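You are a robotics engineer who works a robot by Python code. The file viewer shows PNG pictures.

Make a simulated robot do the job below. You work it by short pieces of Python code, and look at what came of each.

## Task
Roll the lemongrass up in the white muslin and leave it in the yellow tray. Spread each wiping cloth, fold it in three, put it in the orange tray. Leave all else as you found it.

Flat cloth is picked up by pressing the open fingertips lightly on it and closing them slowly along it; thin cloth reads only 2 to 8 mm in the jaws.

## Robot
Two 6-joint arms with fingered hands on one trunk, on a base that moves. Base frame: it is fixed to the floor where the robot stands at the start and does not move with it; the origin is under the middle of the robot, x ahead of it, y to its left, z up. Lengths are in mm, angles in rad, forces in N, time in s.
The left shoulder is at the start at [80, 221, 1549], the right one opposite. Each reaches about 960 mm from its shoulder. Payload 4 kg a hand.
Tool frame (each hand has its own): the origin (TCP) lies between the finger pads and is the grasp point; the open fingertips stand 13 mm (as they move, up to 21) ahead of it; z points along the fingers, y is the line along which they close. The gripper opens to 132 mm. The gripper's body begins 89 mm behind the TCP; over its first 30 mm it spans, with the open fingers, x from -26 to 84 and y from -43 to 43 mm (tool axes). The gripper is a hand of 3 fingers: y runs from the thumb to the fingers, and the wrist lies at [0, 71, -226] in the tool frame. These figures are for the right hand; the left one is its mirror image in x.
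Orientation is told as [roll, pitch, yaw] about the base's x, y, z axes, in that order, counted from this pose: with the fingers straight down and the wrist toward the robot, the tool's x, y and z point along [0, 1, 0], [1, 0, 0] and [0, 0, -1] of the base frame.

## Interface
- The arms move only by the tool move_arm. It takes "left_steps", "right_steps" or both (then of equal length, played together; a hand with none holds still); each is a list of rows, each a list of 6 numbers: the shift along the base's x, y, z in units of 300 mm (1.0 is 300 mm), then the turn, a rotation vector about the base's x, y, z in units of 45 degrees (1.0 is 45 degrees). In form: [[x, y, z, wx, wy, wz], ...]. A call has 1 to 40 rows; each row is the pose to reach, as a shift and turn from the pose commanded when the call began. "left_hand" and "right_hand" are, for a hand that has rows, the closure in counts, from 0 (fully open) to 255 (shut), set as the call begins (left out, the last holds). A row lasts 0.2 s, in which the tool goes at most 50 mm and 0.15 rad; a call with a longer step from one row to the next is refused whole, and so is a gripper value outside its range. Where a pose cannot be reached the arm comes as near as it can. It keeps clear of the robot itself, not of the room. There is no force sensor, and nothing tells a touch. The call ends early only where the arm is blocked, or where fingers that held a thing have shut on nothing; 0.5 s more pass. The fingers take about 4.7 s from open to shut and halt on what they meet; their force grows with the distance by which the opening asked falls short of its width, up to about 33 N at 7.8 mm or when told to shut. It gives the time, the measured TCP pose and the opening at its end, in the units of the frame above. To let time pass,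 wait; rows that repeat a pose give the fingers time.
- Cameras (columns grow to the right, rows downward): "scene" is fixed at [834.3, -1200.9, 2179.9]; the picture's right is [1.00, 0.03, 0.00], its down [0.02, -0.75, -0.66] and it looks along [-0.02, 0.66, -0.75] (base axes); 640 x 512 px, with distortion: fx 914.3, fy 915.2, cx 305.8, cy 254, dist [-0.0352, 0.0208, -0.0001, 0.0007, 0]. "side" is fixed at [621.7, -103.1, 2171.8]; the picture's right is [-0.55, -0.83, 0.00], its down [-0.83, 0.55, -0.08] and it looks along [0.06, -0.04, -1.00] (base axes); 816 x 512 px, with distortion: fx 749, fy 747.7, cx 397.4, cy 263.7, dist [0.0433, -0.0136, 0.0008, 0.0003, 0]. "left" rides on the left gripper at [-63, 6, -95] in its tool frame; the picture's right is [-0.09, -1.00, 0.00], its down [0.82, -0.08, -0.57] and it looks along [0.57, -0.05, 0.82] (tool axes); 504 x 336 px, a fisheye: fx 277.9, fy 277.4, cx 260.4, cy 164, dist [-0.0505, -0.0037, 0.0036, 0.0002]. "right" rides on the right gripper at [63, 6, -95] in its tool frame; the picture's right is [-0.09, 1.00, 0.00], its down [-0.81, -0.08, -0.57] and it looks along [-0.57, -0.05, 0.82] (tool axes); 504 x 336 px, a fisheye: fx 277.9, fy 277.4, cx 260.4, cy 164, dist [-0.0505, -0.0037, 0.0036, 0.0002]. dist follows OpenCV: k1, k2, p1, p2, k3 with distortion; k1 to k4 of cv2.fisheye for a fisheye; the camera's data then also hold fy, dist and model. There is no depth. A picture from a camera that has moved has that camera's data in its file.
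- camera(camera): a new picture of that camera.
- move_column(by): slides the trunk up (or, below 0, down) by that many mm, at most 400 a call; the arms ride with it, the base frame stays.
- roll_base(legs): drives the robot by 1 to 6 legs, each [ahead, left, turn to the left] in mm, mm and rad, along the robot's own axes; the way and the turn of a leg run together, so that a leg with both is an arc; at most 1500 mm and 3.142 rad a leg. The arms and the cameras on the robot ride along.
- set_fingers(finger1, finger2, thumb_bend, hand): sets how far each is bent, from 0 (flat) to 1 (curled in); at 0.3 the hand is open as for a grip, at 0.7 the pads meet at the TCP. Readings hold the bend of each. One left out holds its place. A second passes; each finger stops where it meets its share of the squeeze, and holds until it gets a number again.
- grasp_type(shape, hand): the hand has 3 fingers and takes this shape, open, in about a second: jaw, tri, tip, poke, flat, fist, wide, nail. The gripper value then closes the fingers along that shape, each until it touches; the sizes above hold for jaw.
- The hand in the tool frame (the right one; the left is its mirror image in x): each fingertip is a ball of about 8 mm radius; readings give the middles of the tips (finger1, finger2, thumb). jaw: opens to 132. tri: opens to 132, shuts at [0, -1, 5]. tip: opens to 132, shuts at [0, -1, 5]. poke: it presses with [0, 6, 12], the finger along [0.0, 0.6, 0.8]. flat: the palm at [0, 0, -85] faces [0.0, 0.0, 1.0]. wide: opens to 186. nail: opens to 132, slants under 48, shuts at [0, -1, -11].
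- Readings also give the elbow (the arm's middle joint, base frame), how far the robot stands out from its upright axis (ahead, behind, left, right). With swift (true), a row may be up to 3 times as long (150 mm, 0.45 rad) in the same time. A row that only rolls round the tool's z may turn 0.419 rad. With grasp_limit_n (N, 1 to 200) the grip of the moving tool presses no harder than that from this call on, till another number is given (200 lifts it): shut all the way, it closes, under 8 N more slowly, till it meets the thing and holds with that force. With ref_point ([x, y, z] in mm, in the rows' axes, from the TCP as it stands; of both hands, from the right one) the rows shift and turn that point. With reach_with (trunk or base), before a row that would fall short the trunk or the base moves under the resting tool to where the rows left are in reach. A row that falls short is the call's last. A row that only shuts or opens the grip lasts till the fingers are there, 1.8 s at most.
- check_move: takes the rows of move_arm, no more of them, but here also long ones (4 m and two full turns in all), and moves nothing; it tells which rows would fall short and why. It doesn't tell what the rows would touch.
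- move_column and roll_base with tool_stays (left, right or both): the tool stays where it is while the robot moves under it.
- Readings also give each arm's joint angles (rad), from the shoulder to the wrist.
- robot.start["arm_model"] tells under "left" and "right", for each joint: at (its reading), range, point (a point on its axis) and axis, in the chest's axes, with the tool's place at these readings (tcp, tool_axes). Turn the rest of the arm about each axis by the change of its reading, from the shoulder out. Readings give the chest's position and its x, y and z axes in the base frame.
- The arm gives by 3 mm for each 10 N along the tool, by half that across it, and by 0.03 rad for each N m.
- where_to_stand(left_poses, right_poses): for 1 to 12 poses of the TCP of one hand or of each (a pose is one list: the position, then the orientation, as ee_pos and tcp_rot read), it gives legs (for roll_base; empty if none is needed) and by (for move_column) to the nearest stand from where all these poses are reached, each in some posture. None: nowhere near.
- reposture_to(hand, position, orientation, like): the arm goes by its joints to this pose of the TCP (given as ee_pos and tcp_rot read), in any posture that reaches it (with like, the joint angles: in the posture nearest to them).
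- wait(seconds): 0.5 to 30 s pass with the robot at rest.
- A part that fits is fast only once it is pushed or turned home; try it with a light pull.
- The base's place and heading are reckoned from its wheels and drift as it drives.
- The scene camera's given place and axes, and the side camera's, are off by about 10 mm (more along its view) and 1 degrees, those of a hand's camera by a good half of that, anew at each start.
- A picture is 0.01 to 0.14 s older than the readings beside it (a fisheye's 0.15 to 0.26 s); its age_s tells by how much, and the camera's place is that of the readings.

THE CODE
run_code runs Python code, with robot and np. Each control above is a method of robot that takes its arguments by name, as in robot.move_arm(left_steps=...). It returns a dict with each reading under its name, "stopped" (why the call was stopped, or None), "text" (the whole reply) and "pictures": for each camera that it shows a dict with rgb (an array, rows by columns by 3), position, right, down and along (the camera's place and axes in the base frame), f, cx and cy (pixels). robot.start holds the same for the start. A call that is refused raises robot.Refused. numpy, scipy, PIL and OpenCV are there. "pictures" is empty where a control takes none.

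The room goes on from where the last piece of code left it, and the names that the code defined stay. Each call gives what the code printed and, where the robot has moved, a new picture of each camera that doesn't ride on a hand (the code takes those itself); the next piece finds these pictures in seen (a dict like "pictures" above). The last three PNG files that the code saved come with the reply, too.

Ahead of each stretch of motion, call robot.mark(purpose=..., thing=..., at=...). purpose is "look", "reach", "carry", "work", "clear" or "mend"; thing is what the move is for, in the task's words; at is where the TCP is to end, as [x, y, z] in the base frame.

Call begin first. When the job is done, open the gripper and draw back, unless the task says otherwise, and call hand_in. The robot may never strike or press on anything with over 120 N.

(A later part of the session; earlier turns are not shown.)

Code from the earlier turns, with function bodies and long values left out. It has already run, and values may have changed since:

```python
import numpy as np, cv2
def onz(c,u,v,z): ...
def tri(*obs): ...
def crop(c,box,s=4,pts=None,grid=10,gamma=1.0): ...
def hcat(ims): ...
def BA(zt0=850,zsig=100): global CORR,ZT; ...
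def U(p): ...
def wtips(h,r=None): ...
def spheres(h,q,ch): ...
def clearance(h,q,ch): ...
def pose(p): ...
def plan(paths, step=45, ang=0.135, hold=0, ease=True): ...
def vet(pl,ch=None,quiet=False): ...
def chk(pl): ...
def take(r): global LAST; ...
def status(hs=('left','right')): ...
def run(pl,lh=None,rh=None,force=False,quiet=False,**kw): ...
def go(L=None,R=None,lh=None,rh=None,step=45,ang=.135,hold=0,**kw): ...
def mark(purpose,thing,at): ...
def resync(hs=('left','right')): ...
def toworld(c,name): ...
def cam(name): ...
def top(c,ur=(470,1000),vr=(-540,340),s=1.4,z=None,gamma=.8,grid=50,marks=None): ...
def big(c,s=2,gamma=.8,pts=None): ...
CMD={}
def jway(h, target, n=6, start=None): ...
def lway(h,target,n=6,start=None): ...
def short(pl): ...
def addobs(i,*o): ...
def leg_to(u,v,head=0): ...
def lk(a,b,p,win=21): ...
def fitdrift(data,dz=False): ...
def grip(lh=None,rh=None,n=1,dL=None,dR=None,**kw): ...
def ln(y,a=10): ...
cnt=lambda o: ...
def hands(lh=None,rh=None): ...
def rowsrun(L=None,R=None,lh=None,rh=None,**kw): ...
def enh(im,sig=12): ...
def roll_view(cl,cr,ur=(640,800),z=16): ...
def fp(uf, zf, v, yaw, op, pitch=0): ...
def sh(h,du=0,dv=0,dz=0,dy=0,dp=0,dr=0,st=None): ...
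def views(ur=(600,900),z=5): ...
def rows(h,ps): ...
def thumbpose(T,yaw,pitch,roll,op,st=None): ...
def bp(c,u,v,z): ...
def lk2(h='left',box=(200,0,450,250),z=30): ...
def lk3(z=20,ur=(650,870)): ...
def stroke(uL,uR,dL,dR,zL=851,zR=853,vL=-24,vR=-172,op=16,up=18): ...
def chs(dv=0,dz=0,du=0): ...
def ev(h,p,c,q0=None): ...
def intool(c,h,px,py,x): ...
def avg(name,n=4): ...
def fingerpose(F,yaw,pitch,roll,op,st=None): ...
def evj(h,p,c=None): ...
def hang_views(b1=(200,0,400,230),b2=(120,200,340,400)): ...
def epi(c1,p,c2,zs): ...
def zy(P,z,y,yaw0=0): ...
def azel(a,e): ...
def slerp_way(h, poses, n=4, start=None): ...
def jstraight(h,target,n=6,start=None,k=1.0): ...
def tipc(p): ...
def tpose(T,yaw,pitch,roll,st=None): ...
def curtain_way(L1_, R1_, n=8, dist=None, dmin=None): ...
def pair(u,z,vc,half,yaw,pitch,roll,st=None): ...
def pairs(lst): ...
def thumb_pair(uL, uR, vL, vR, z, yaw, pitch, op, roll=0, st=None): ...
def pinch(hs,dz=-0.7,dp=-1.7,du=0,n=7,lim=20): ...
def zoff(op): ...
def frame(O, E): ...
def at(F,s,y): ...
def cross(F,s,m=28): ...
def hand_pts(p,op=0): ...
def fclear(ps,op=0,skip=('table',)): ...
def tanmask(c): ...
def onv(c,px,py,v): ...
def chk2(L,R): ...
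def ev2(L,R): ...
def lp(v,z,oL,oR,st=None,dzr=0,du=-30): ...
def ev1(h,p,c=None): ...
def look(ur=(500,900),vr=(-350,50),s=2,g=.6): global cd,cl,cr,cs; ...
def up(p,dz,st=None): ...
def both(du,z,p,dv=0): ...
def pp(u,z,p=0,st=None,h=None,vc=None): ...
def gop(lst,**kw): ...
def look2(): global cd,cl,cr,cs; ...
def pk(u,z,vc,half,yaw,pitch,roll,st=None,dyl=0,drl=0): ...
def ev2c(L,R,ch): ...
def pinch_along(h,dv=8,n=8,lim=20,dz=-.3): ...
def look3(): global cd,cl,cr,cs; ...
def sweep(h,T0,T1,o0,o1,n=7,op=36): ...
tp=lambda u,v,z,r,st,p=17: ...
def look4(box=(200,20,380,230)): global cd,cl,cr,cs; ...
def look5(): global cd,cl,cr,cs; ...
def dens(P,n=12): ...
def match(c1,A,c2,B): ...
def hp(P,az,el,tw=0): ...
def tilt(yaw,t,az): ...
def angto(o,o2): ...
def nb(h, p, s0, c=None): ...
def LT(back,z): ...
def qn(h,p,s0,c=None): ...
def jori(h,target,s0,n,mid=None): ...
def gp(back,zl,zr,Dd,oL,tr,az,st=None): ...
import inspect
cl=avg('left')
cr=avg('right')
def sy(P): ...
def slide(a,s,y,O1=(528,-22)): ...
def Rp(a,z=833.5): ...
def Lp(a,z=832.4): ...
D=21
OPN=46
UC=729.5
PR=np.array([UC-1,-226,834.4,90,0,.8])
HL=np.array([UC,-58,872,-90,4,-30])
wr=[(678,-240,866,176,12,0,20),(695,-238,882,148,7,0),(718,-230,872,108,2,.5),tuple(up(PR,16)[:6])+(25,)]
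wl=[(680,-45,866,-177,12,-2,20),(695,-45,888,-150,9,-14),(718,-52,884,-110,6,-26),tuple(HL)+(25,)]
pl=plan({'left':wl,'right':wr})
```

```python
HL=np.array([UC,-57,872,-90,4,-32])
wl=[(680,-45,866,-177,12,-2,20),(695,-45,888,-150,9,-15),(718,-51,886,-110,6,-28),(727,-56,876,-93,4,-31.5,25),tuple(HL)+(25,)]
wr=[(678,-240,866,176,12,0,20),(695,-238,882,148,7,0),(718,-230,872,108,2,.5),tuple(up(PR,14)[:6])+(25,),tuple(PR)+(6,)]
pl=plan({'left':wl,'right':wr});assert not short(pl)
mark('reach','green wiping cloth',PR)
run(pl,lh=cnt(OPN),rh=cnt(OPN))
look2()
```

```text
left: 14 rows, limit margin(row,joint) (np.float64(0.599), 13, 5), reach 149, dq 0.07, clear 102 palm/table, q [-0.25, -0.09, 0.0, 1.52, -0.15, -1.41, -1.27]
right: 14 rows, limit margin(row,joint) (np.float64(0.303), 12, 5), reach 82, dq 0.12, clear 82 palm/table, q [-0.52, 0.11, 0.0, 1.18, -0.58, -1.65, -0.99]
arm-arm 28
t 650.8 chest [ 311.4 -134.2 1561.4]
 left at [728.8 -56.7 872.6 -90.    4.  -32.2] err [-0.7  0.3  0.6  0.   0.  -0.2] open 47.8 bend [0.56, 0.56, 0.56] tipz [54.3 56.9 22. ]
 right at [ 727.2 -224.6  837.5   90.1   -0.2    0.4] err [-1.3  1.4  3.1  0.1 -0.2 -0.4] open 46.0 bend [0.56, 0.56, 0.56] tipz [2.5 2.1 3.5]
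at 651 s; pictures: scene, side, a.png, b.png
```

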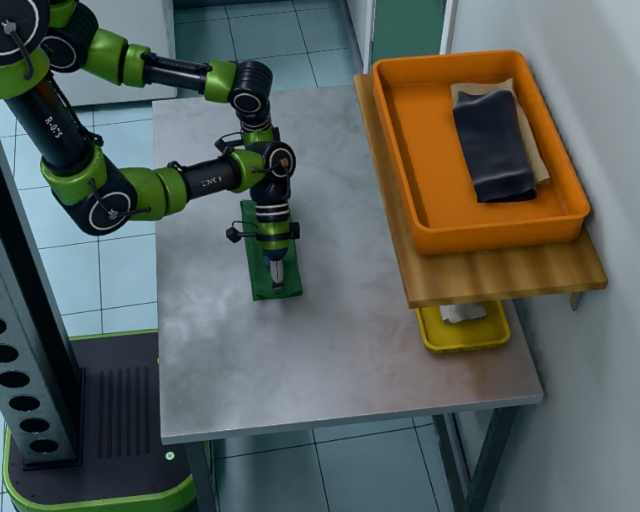

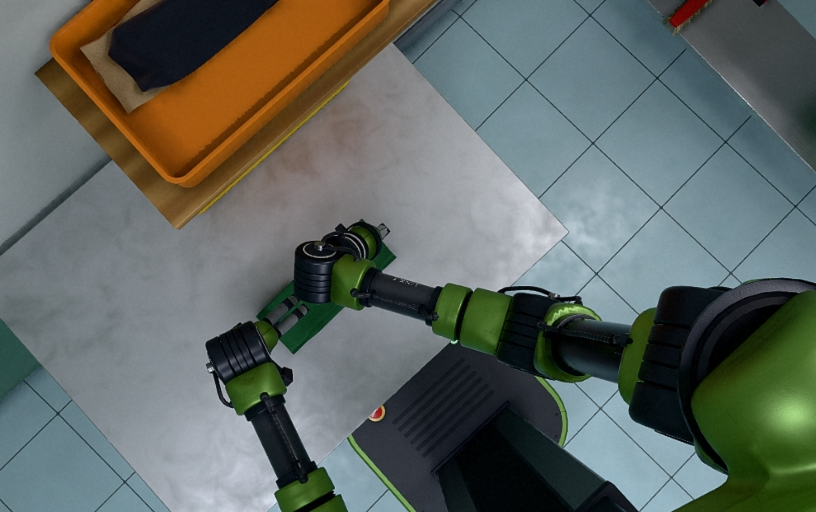

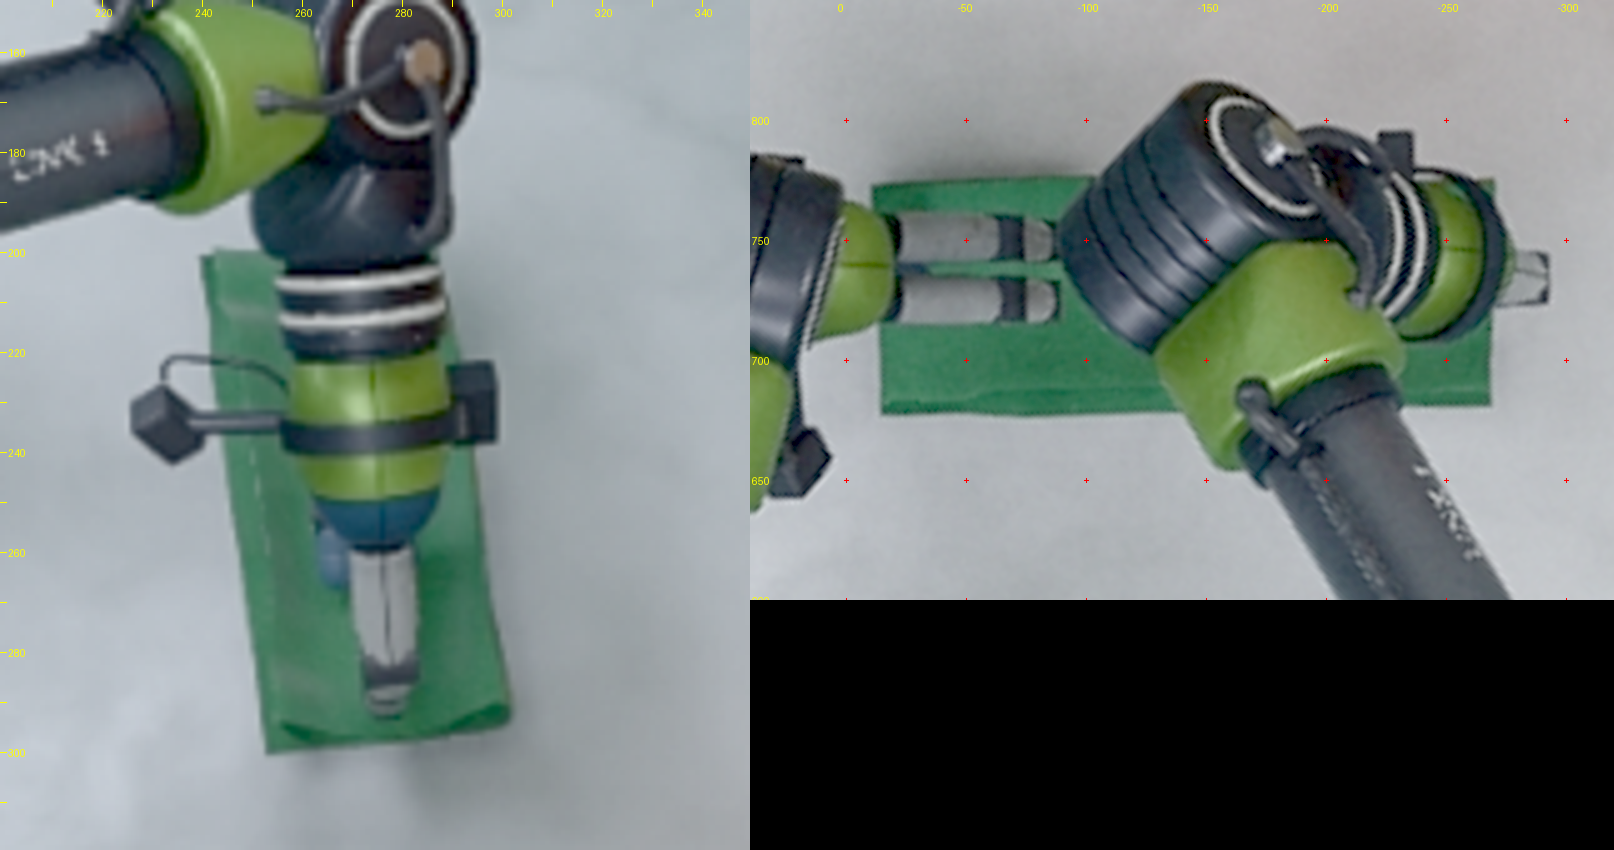

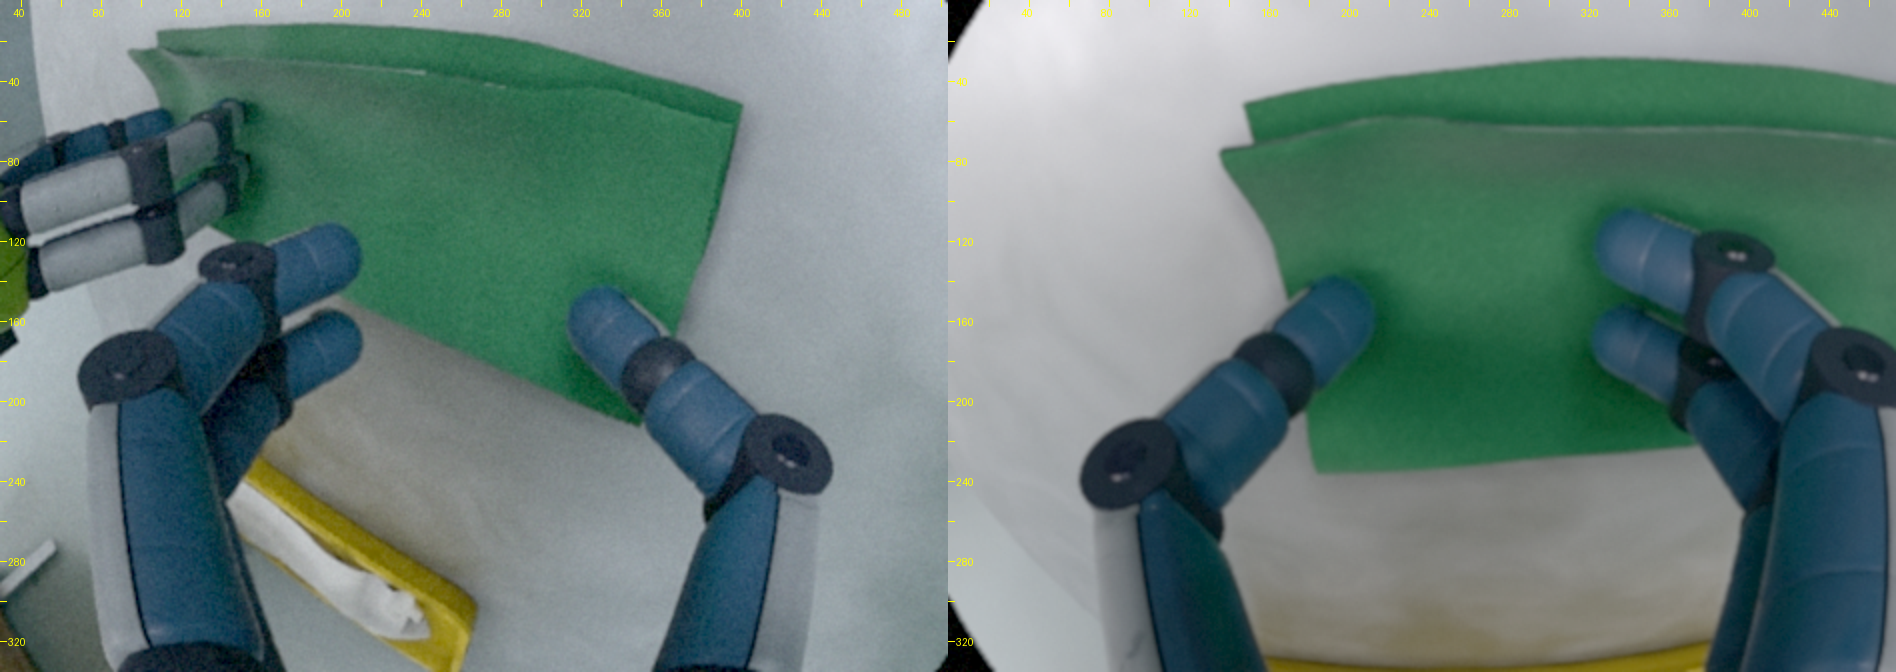

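```python
mark('reach','green wiping cloth',CMD['right'])
pinch_along('right',dv=12,n=10,dz=0)
look2()
```

```text
right: 10 rows, limit margin(row,joint) (np.float64(0.348), 7, 5), reach 80, dq 0.00, clear 82 palm/table, q [-0.54, 0.12, 0.0, 1.17, -0.56, -1.66, -0.97]
t 653.4 chest [ 311.5 -134.1 1561.3]
 right at [ 727.6 -212.8  837.1   89.9    0.     1.2] err [-0.9  1.2  2.7 -0.1  0.  -0.2] open 3.5 bend [0.72, 0.72, 0.65] tipz [2.1 2.3 3.1]
at 654 s; pictures: scene, side, a.png, b.png
```

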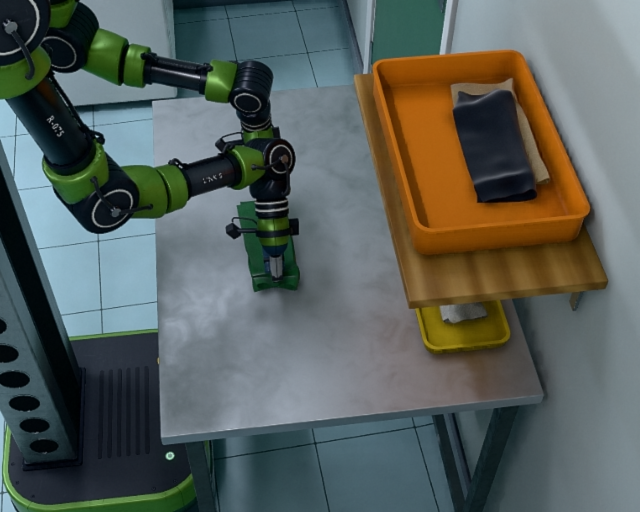

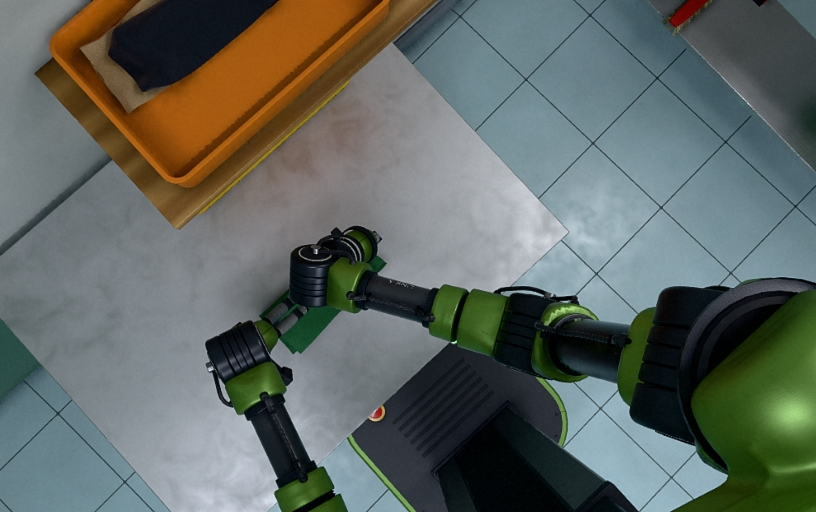

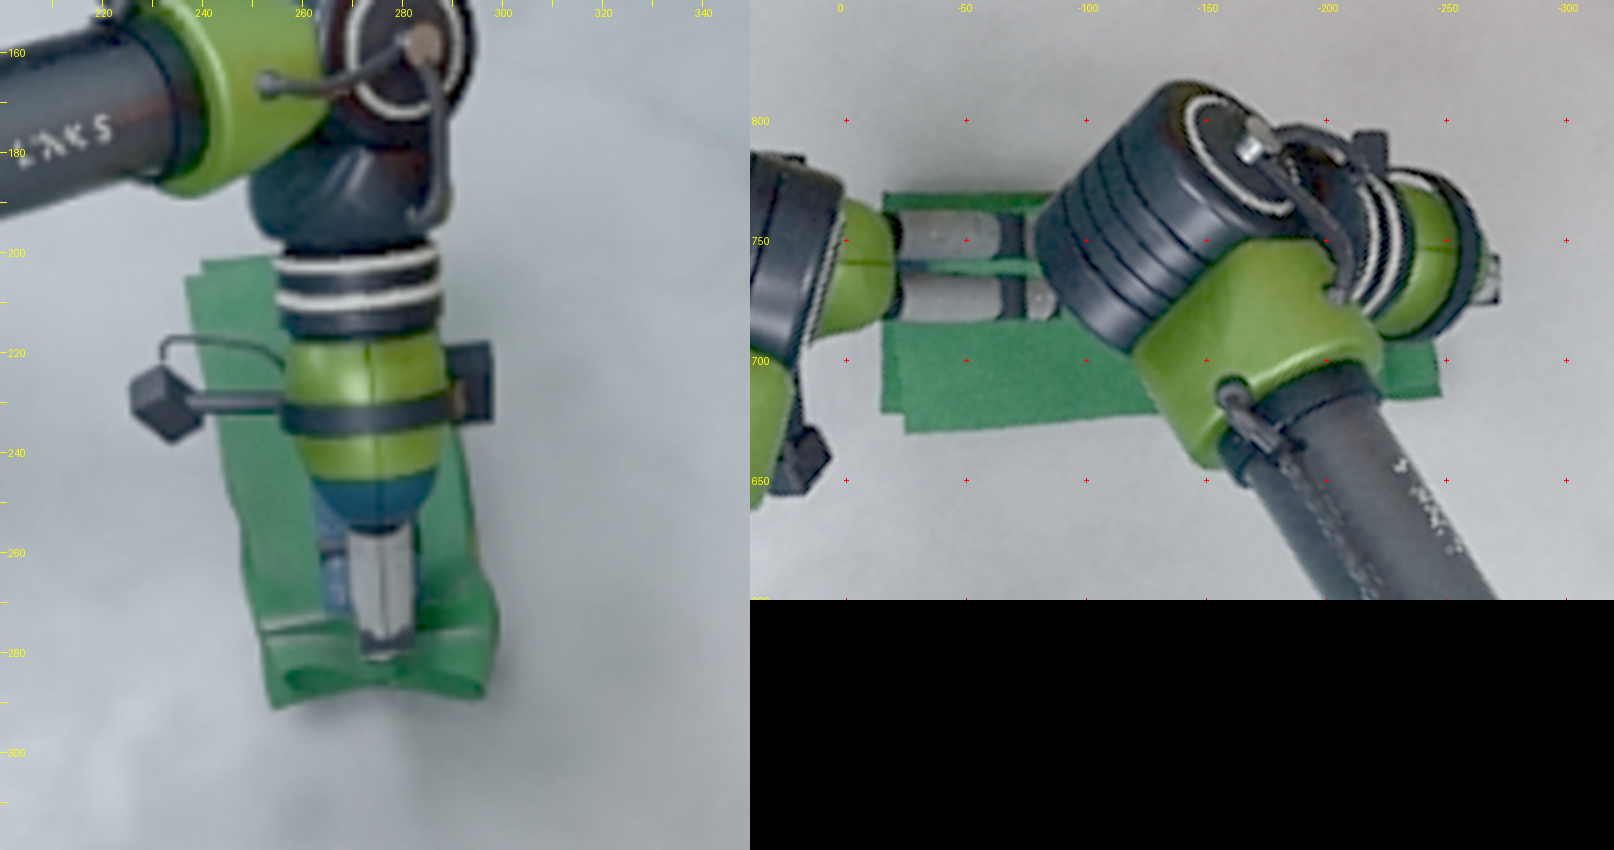

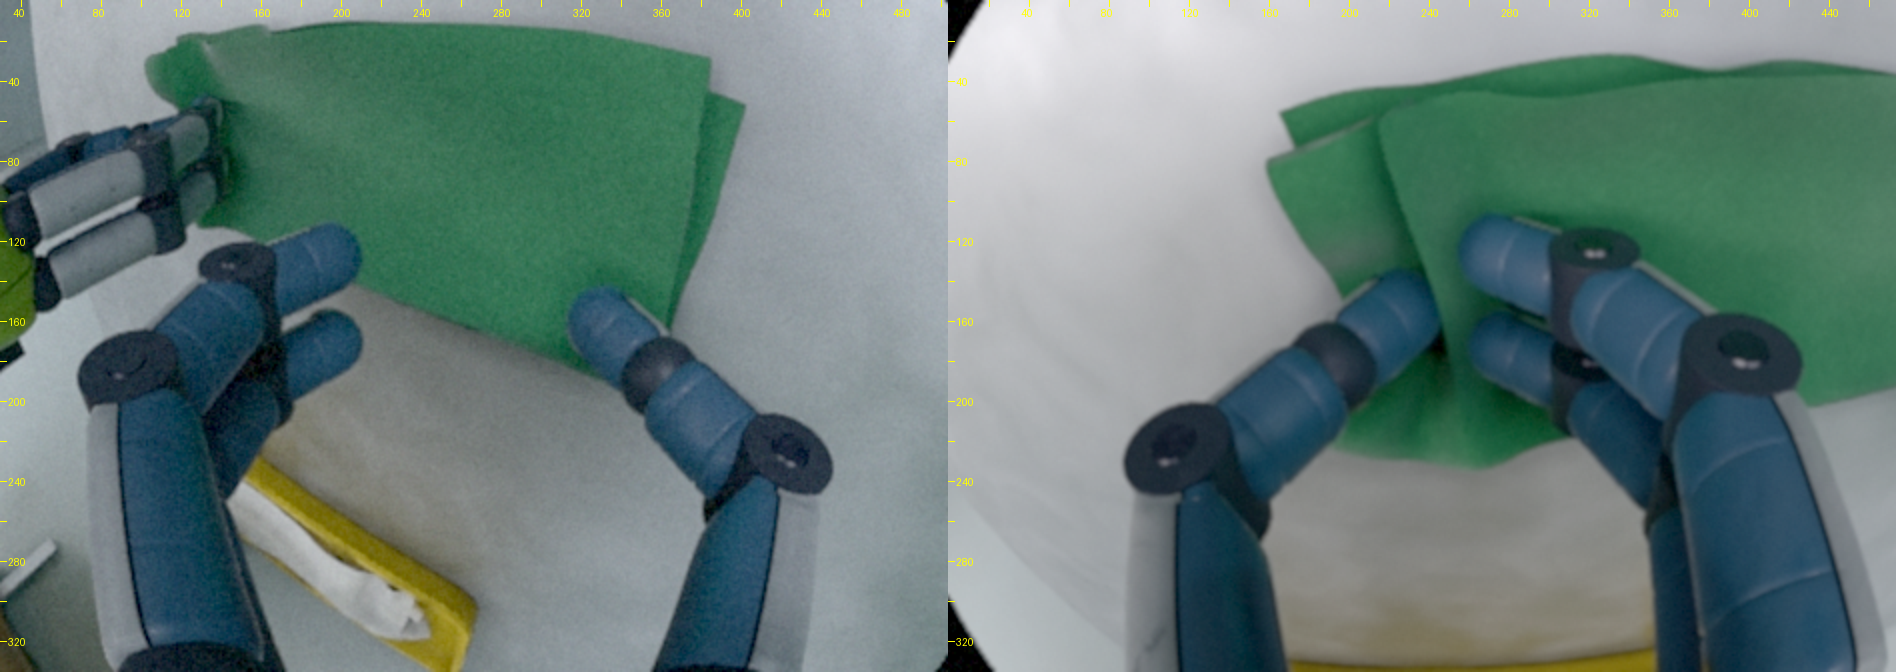

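```python
print(wtips('right'))
cr=avg('right');cl=avg('left');cs=avg('scene')
hcat([crop(cr,(140,10,420,250),4,gamma=.7),crop(cl,(80,0,200,130),6,gamma=.7)]).save('a.png')
crop(cs,(230,240,320,305),14,gamma=.7).save('b.png')
for p in ((165,56),(200,45),(240,41),(280,33),(330,27),(380,36),(420,30),(470,36)): print(p,np.round(onz(cr,*p,ZT+1)[:2]))
```

```text
[[ 715.3 -209.9  832. ]
 [ 740.1 -210.3  832.2]
 [ 727.1 -230.   832.9]]
(165, 56) [ 683. -251.]
(200, 45) [ 681. -236.]
(240, 41) [ 682. -220.]
(280, 33) [ 680. -204.]
(330, 27) [ 678. -185.]
(380, 36) [ 681. -163.]
(420, 30) [ 677. -143.]
(470, 36) [ 675. -111.]
at 654 s; pictures: a.png, b.png
```

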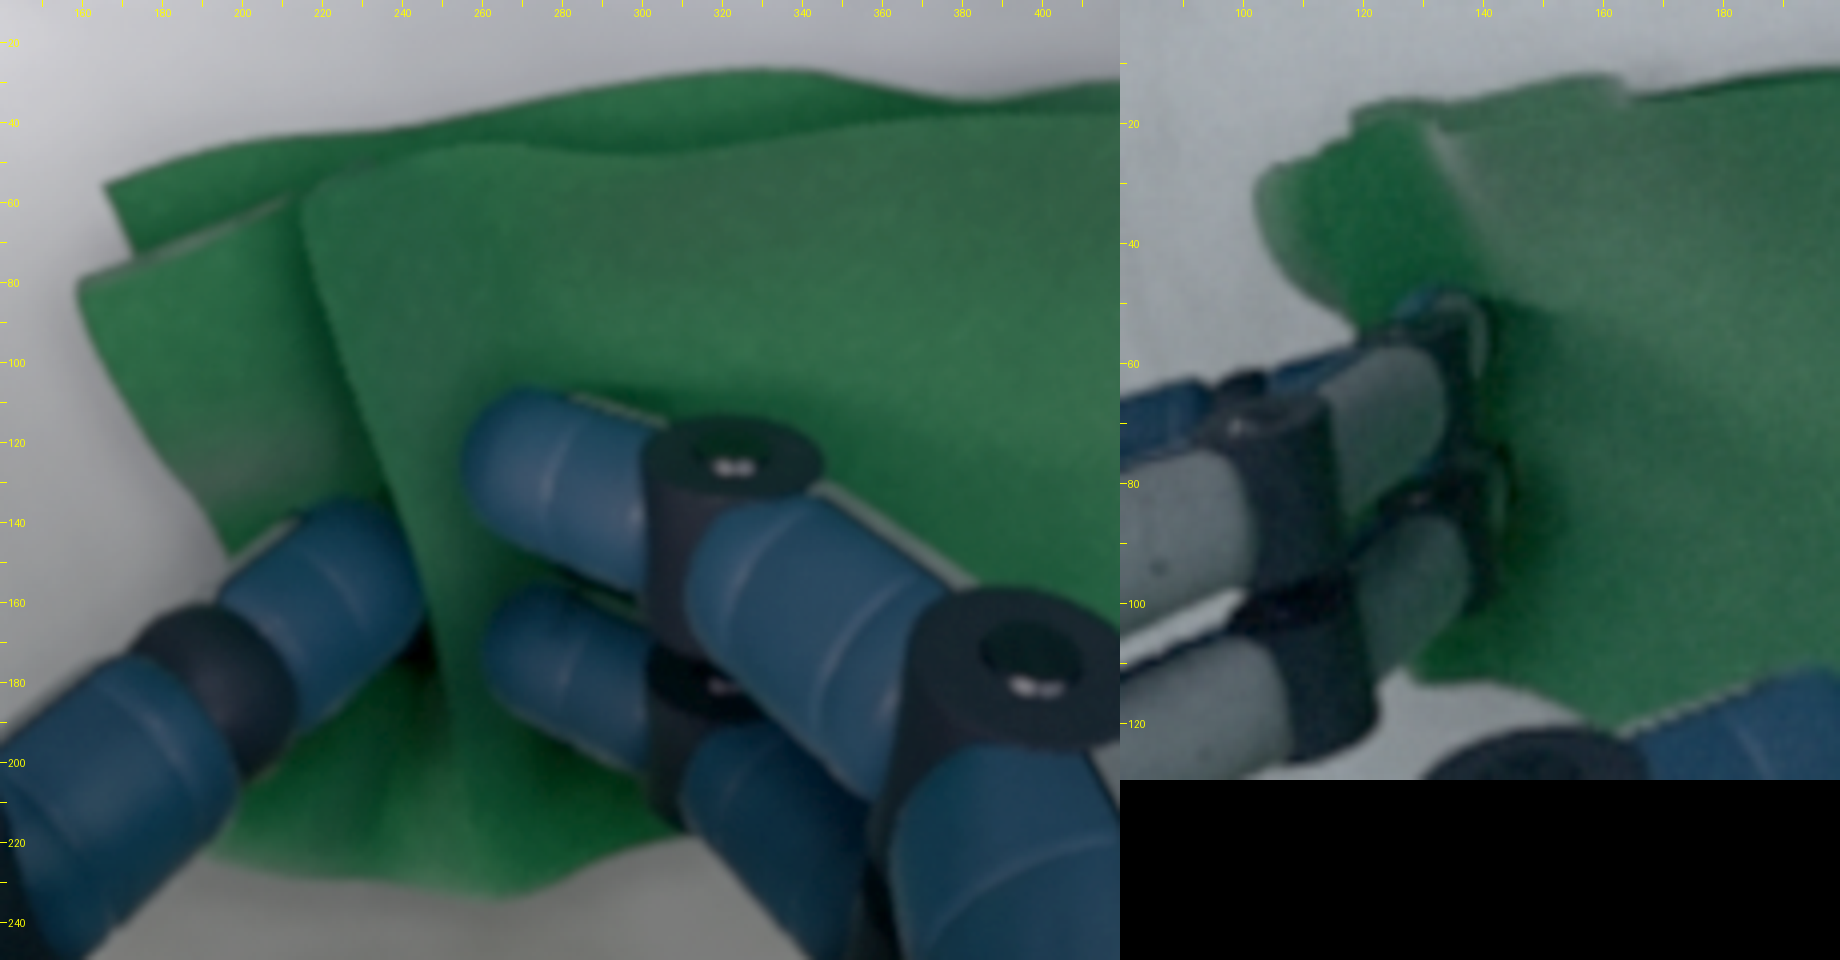

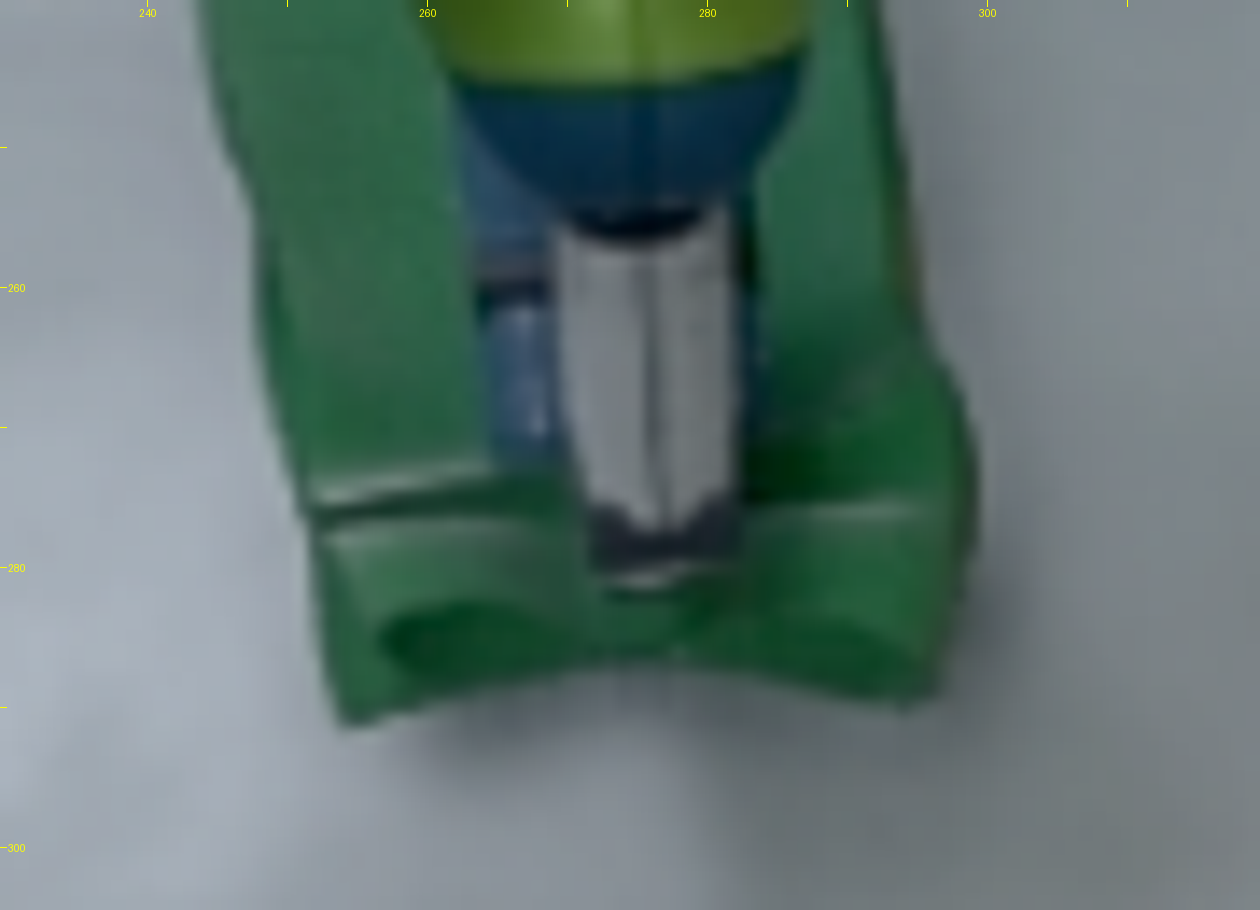

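```python
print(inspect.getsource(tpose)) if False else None
T=tipc(CMD['right']);print(T)
R1=tpose(T+[0,0,5],90.5,2,8);R2=tpose(T+[0,-1,9],91,6,22);R3=tpose(T+[0,-2,11],92,10,36)
PL=np.array([722,-66,833.6,-90,0,-.8])
wl=[(728,-57,872,-90,4,-28),(726,-60,866,-90,2,-14),tuple(up(PL,16)[:6])]
pl=plan({'left':wl,'right':[R1,R2,R3]},ang=.11);vet(pl);assert not short(pl)
mark('reach','green wiping cloth',PL)
run(pl)
look2()
```

```text
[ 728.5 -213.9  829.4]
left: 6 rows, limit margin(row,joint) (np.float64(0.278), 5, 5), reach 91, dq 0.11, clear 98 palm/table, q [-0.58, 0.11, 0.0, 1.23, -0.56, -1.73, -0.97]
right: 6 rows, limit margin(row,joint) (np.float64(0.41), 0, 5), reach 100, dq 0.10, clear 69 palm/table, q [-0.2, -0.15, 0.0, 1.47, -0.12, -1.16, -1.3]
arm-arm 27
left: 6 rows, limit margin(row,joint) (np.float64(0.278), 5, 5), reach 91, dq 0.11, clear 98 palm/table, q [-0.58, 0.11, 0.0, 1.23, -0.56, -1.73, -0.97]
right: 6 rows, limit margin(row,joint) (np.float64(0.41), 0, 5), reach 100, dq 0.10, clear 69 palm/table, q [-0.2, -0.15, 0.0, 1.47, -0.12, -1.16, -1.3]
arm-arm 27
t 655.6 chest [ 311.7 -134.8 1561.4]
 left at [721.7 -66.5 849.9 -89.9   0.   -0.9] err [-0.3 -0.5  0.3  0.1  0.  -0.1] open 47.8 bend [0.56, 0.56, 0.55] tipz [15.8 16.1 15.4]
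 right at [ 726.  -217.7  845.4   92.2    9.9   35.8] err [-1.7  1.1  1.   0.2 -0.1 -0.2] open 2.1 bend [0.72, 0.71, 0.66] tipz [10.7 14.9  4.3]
at 656 s; pictures: scene, side, a.png, b.png
```

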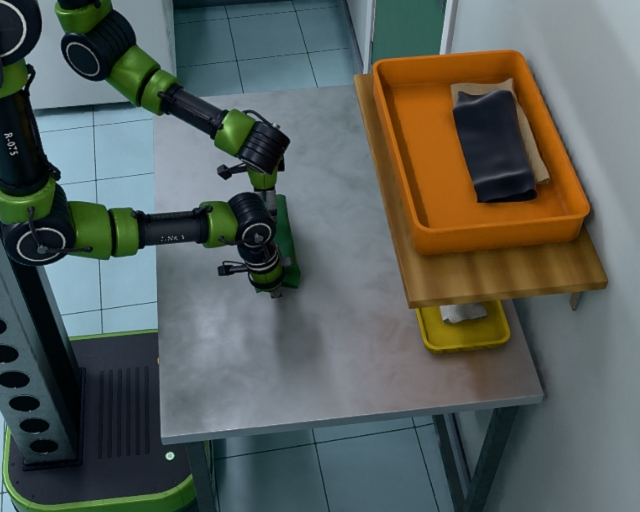

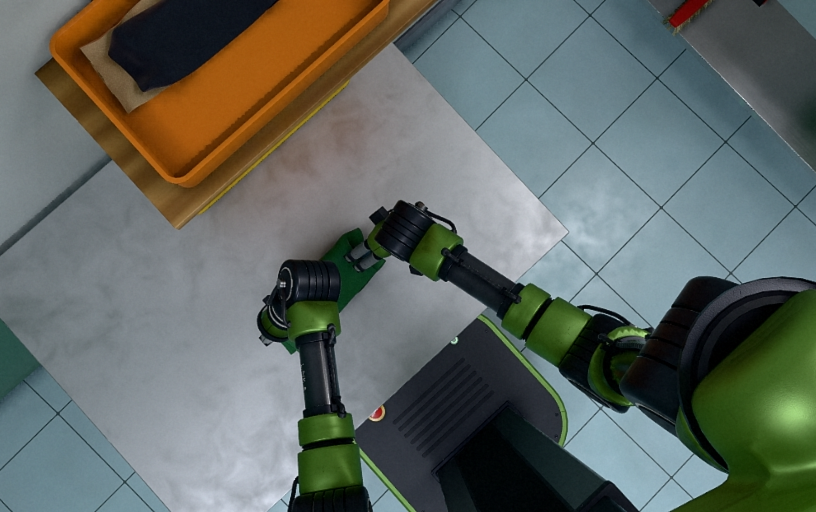

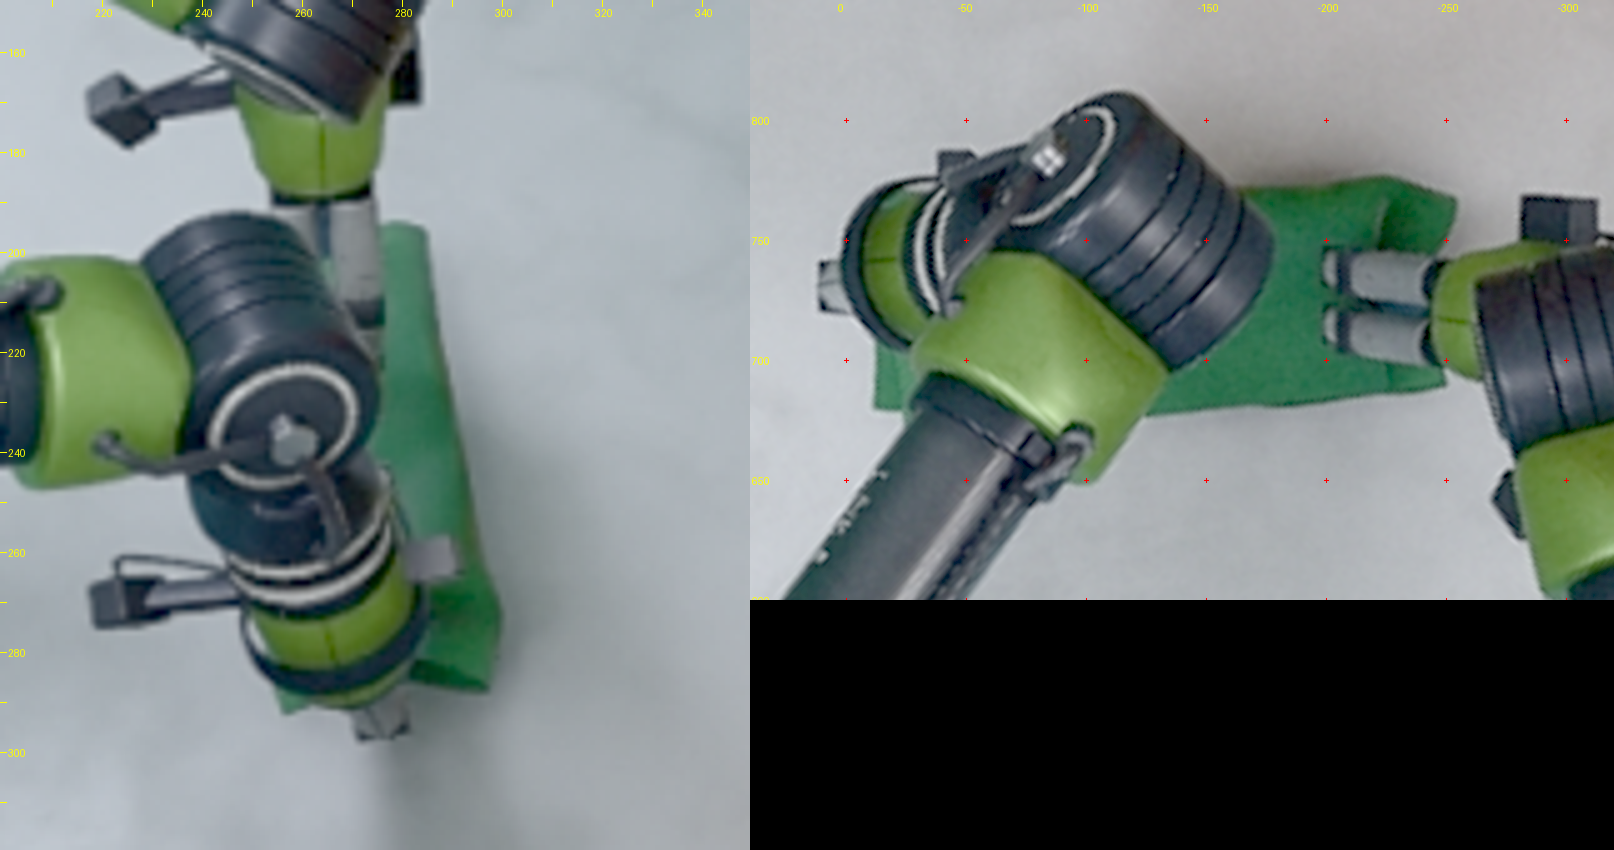

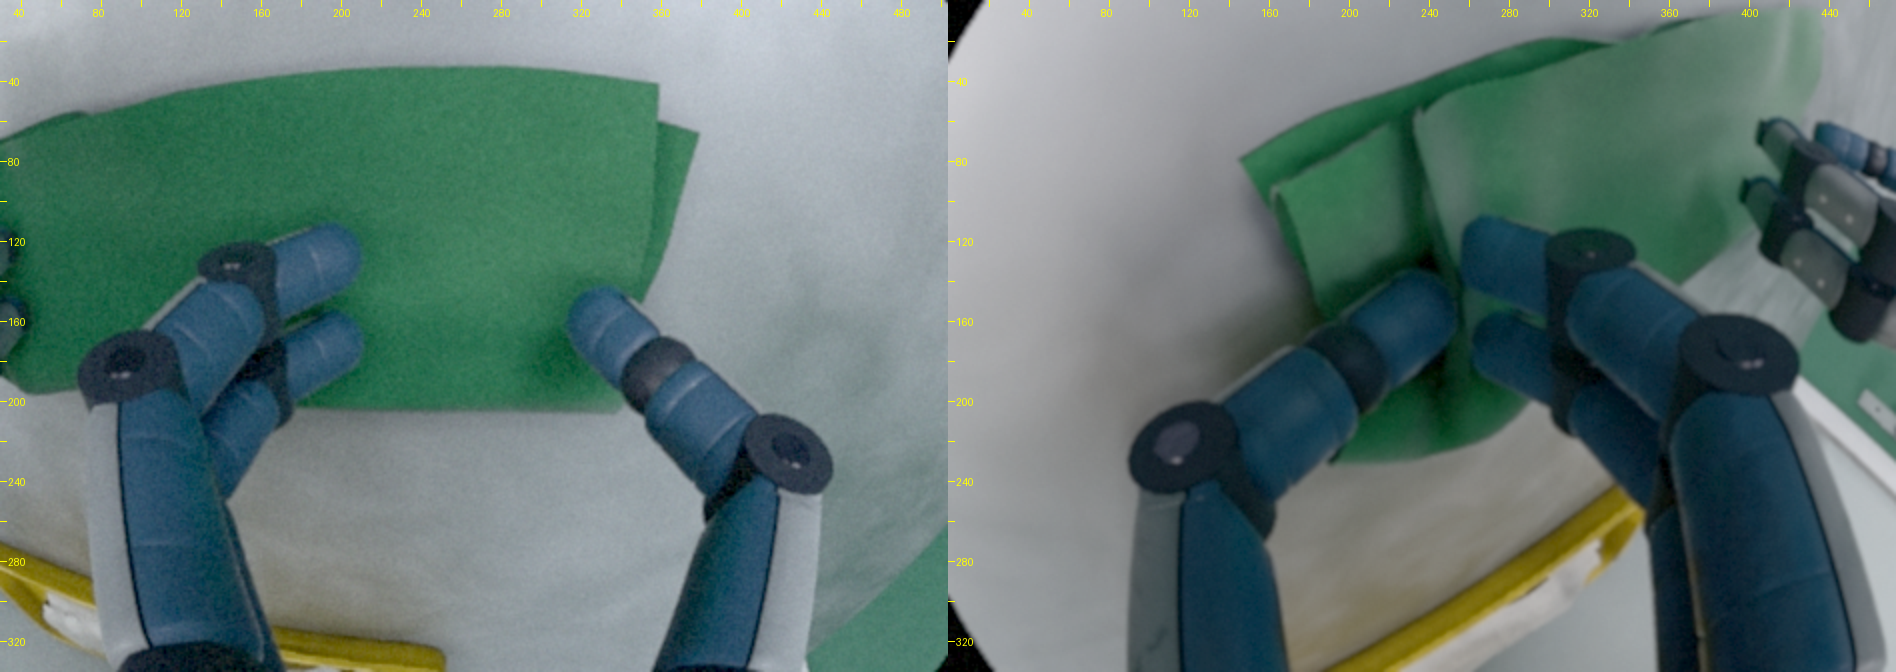

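```python
print(tri((cs,256,292),(cr,145,79)))
print([np.round(onz(cl,*p,ZT+3)[:2],1) for p in ((358,42),(357,100),(352,140),(378,66),(338,204),(260,204),(260,33))])
PL=np.array([722,-66.5,833.8,-90,0,-.8])
mark('reach','green wiping cloth',PL)
go(L=[tuple(up(PL,7)[:6])+(10,),tuple(PL)+(6,)])
```

```text
(array([ 687.9, -252.8,  824.1]), [0.8, 0.8])
[array([667.7, -27.8]), array([697.5, -21.7]), array([720.9, -18.3]), array([677.5, -14.7]), array([768.2, -13.7]), array([772.3, -63.7]), array([670.7, -73.4])]
left: 3 rows, limit margin(row,joint) (np.float64(0.298), 0, 5), reach 79, dq 0.02, clear 82 palm/table, q [-0.58, 0.12, 0.0, 1.16, -0.56, -1.68, -0.94]
t 656.6 chest [ 311.1 -135.3 1561.7]
 left at [721.4 -67.2 836.8 -89.8   0.   -0.8] err [-0.6 -0.7  3.   0.2  0.  -0. ] open 48.1 bend [0.56, 0.56, 0.55] tipz [2.7 3.  2.4]
at 657 s; pictures: scene, side
```

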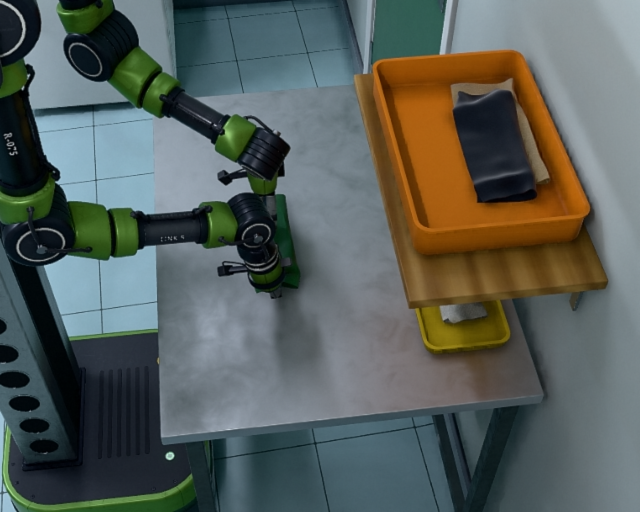

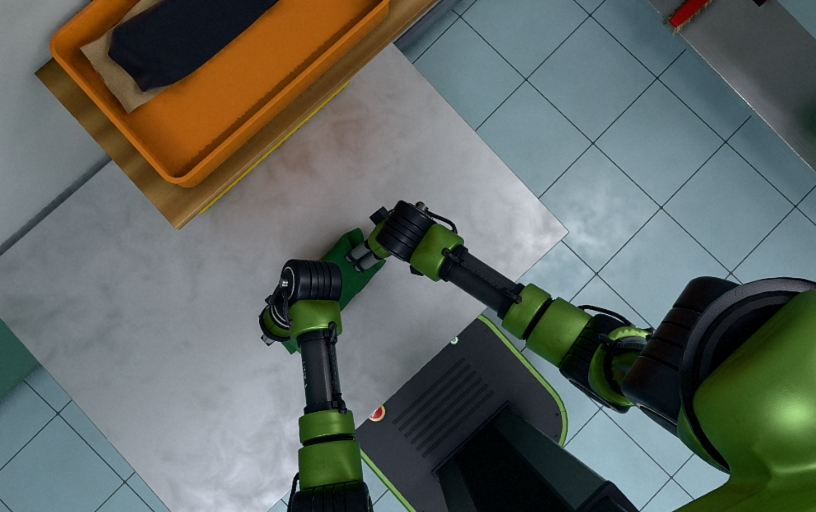

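```python
e=CMD['left']+np.r_[0,-15,0,0,0,-.6]
vet({'left':np.array([e]),'right':np.array([CMD['right']])})
pinch_along('left',dv=15,n=10,dz=0)
look2()
```

```text
left: 1 rows, limit margin(row,joint) (np.float64(0.322), 0, 5), reach 74, dq 0.00, clear 82 palm/table, q [-0.61, 0.15, 0.0, 1.13, -0.54, -1.68, -0.91]
right: 1 rows, limit margin(row,joint) (np.float64(0.846), 0, 5), reach 137, dq 0.00, clear 69 palm/table, q [-0.21, -0.15, 0.0, 1.46, -0.12, -1.16, -1.3]
arm-arm 15
left: 10 rows, limit margin(row,joint) (np.float64(0.322), 7, 5), reach 74, dq 0.00, clear 82 palm/table, q [-0.61, 0.15, 0.0, 1.13, -0.54, -1.68, -0.91]
t 658.9 chest [ 311.4 -135.2 1561.5]
 left at [722.  -82.5 835.9 -89.8   0.4  -1.4] err [ 0.  -1.   2.1  0.2  0.4  0. ] open 14.5 bend [0.7, 0.67, 0.67] tipz [3.6 2.3 6.2]
at 659 s; pictures: scene, side, a.png, b.png
```

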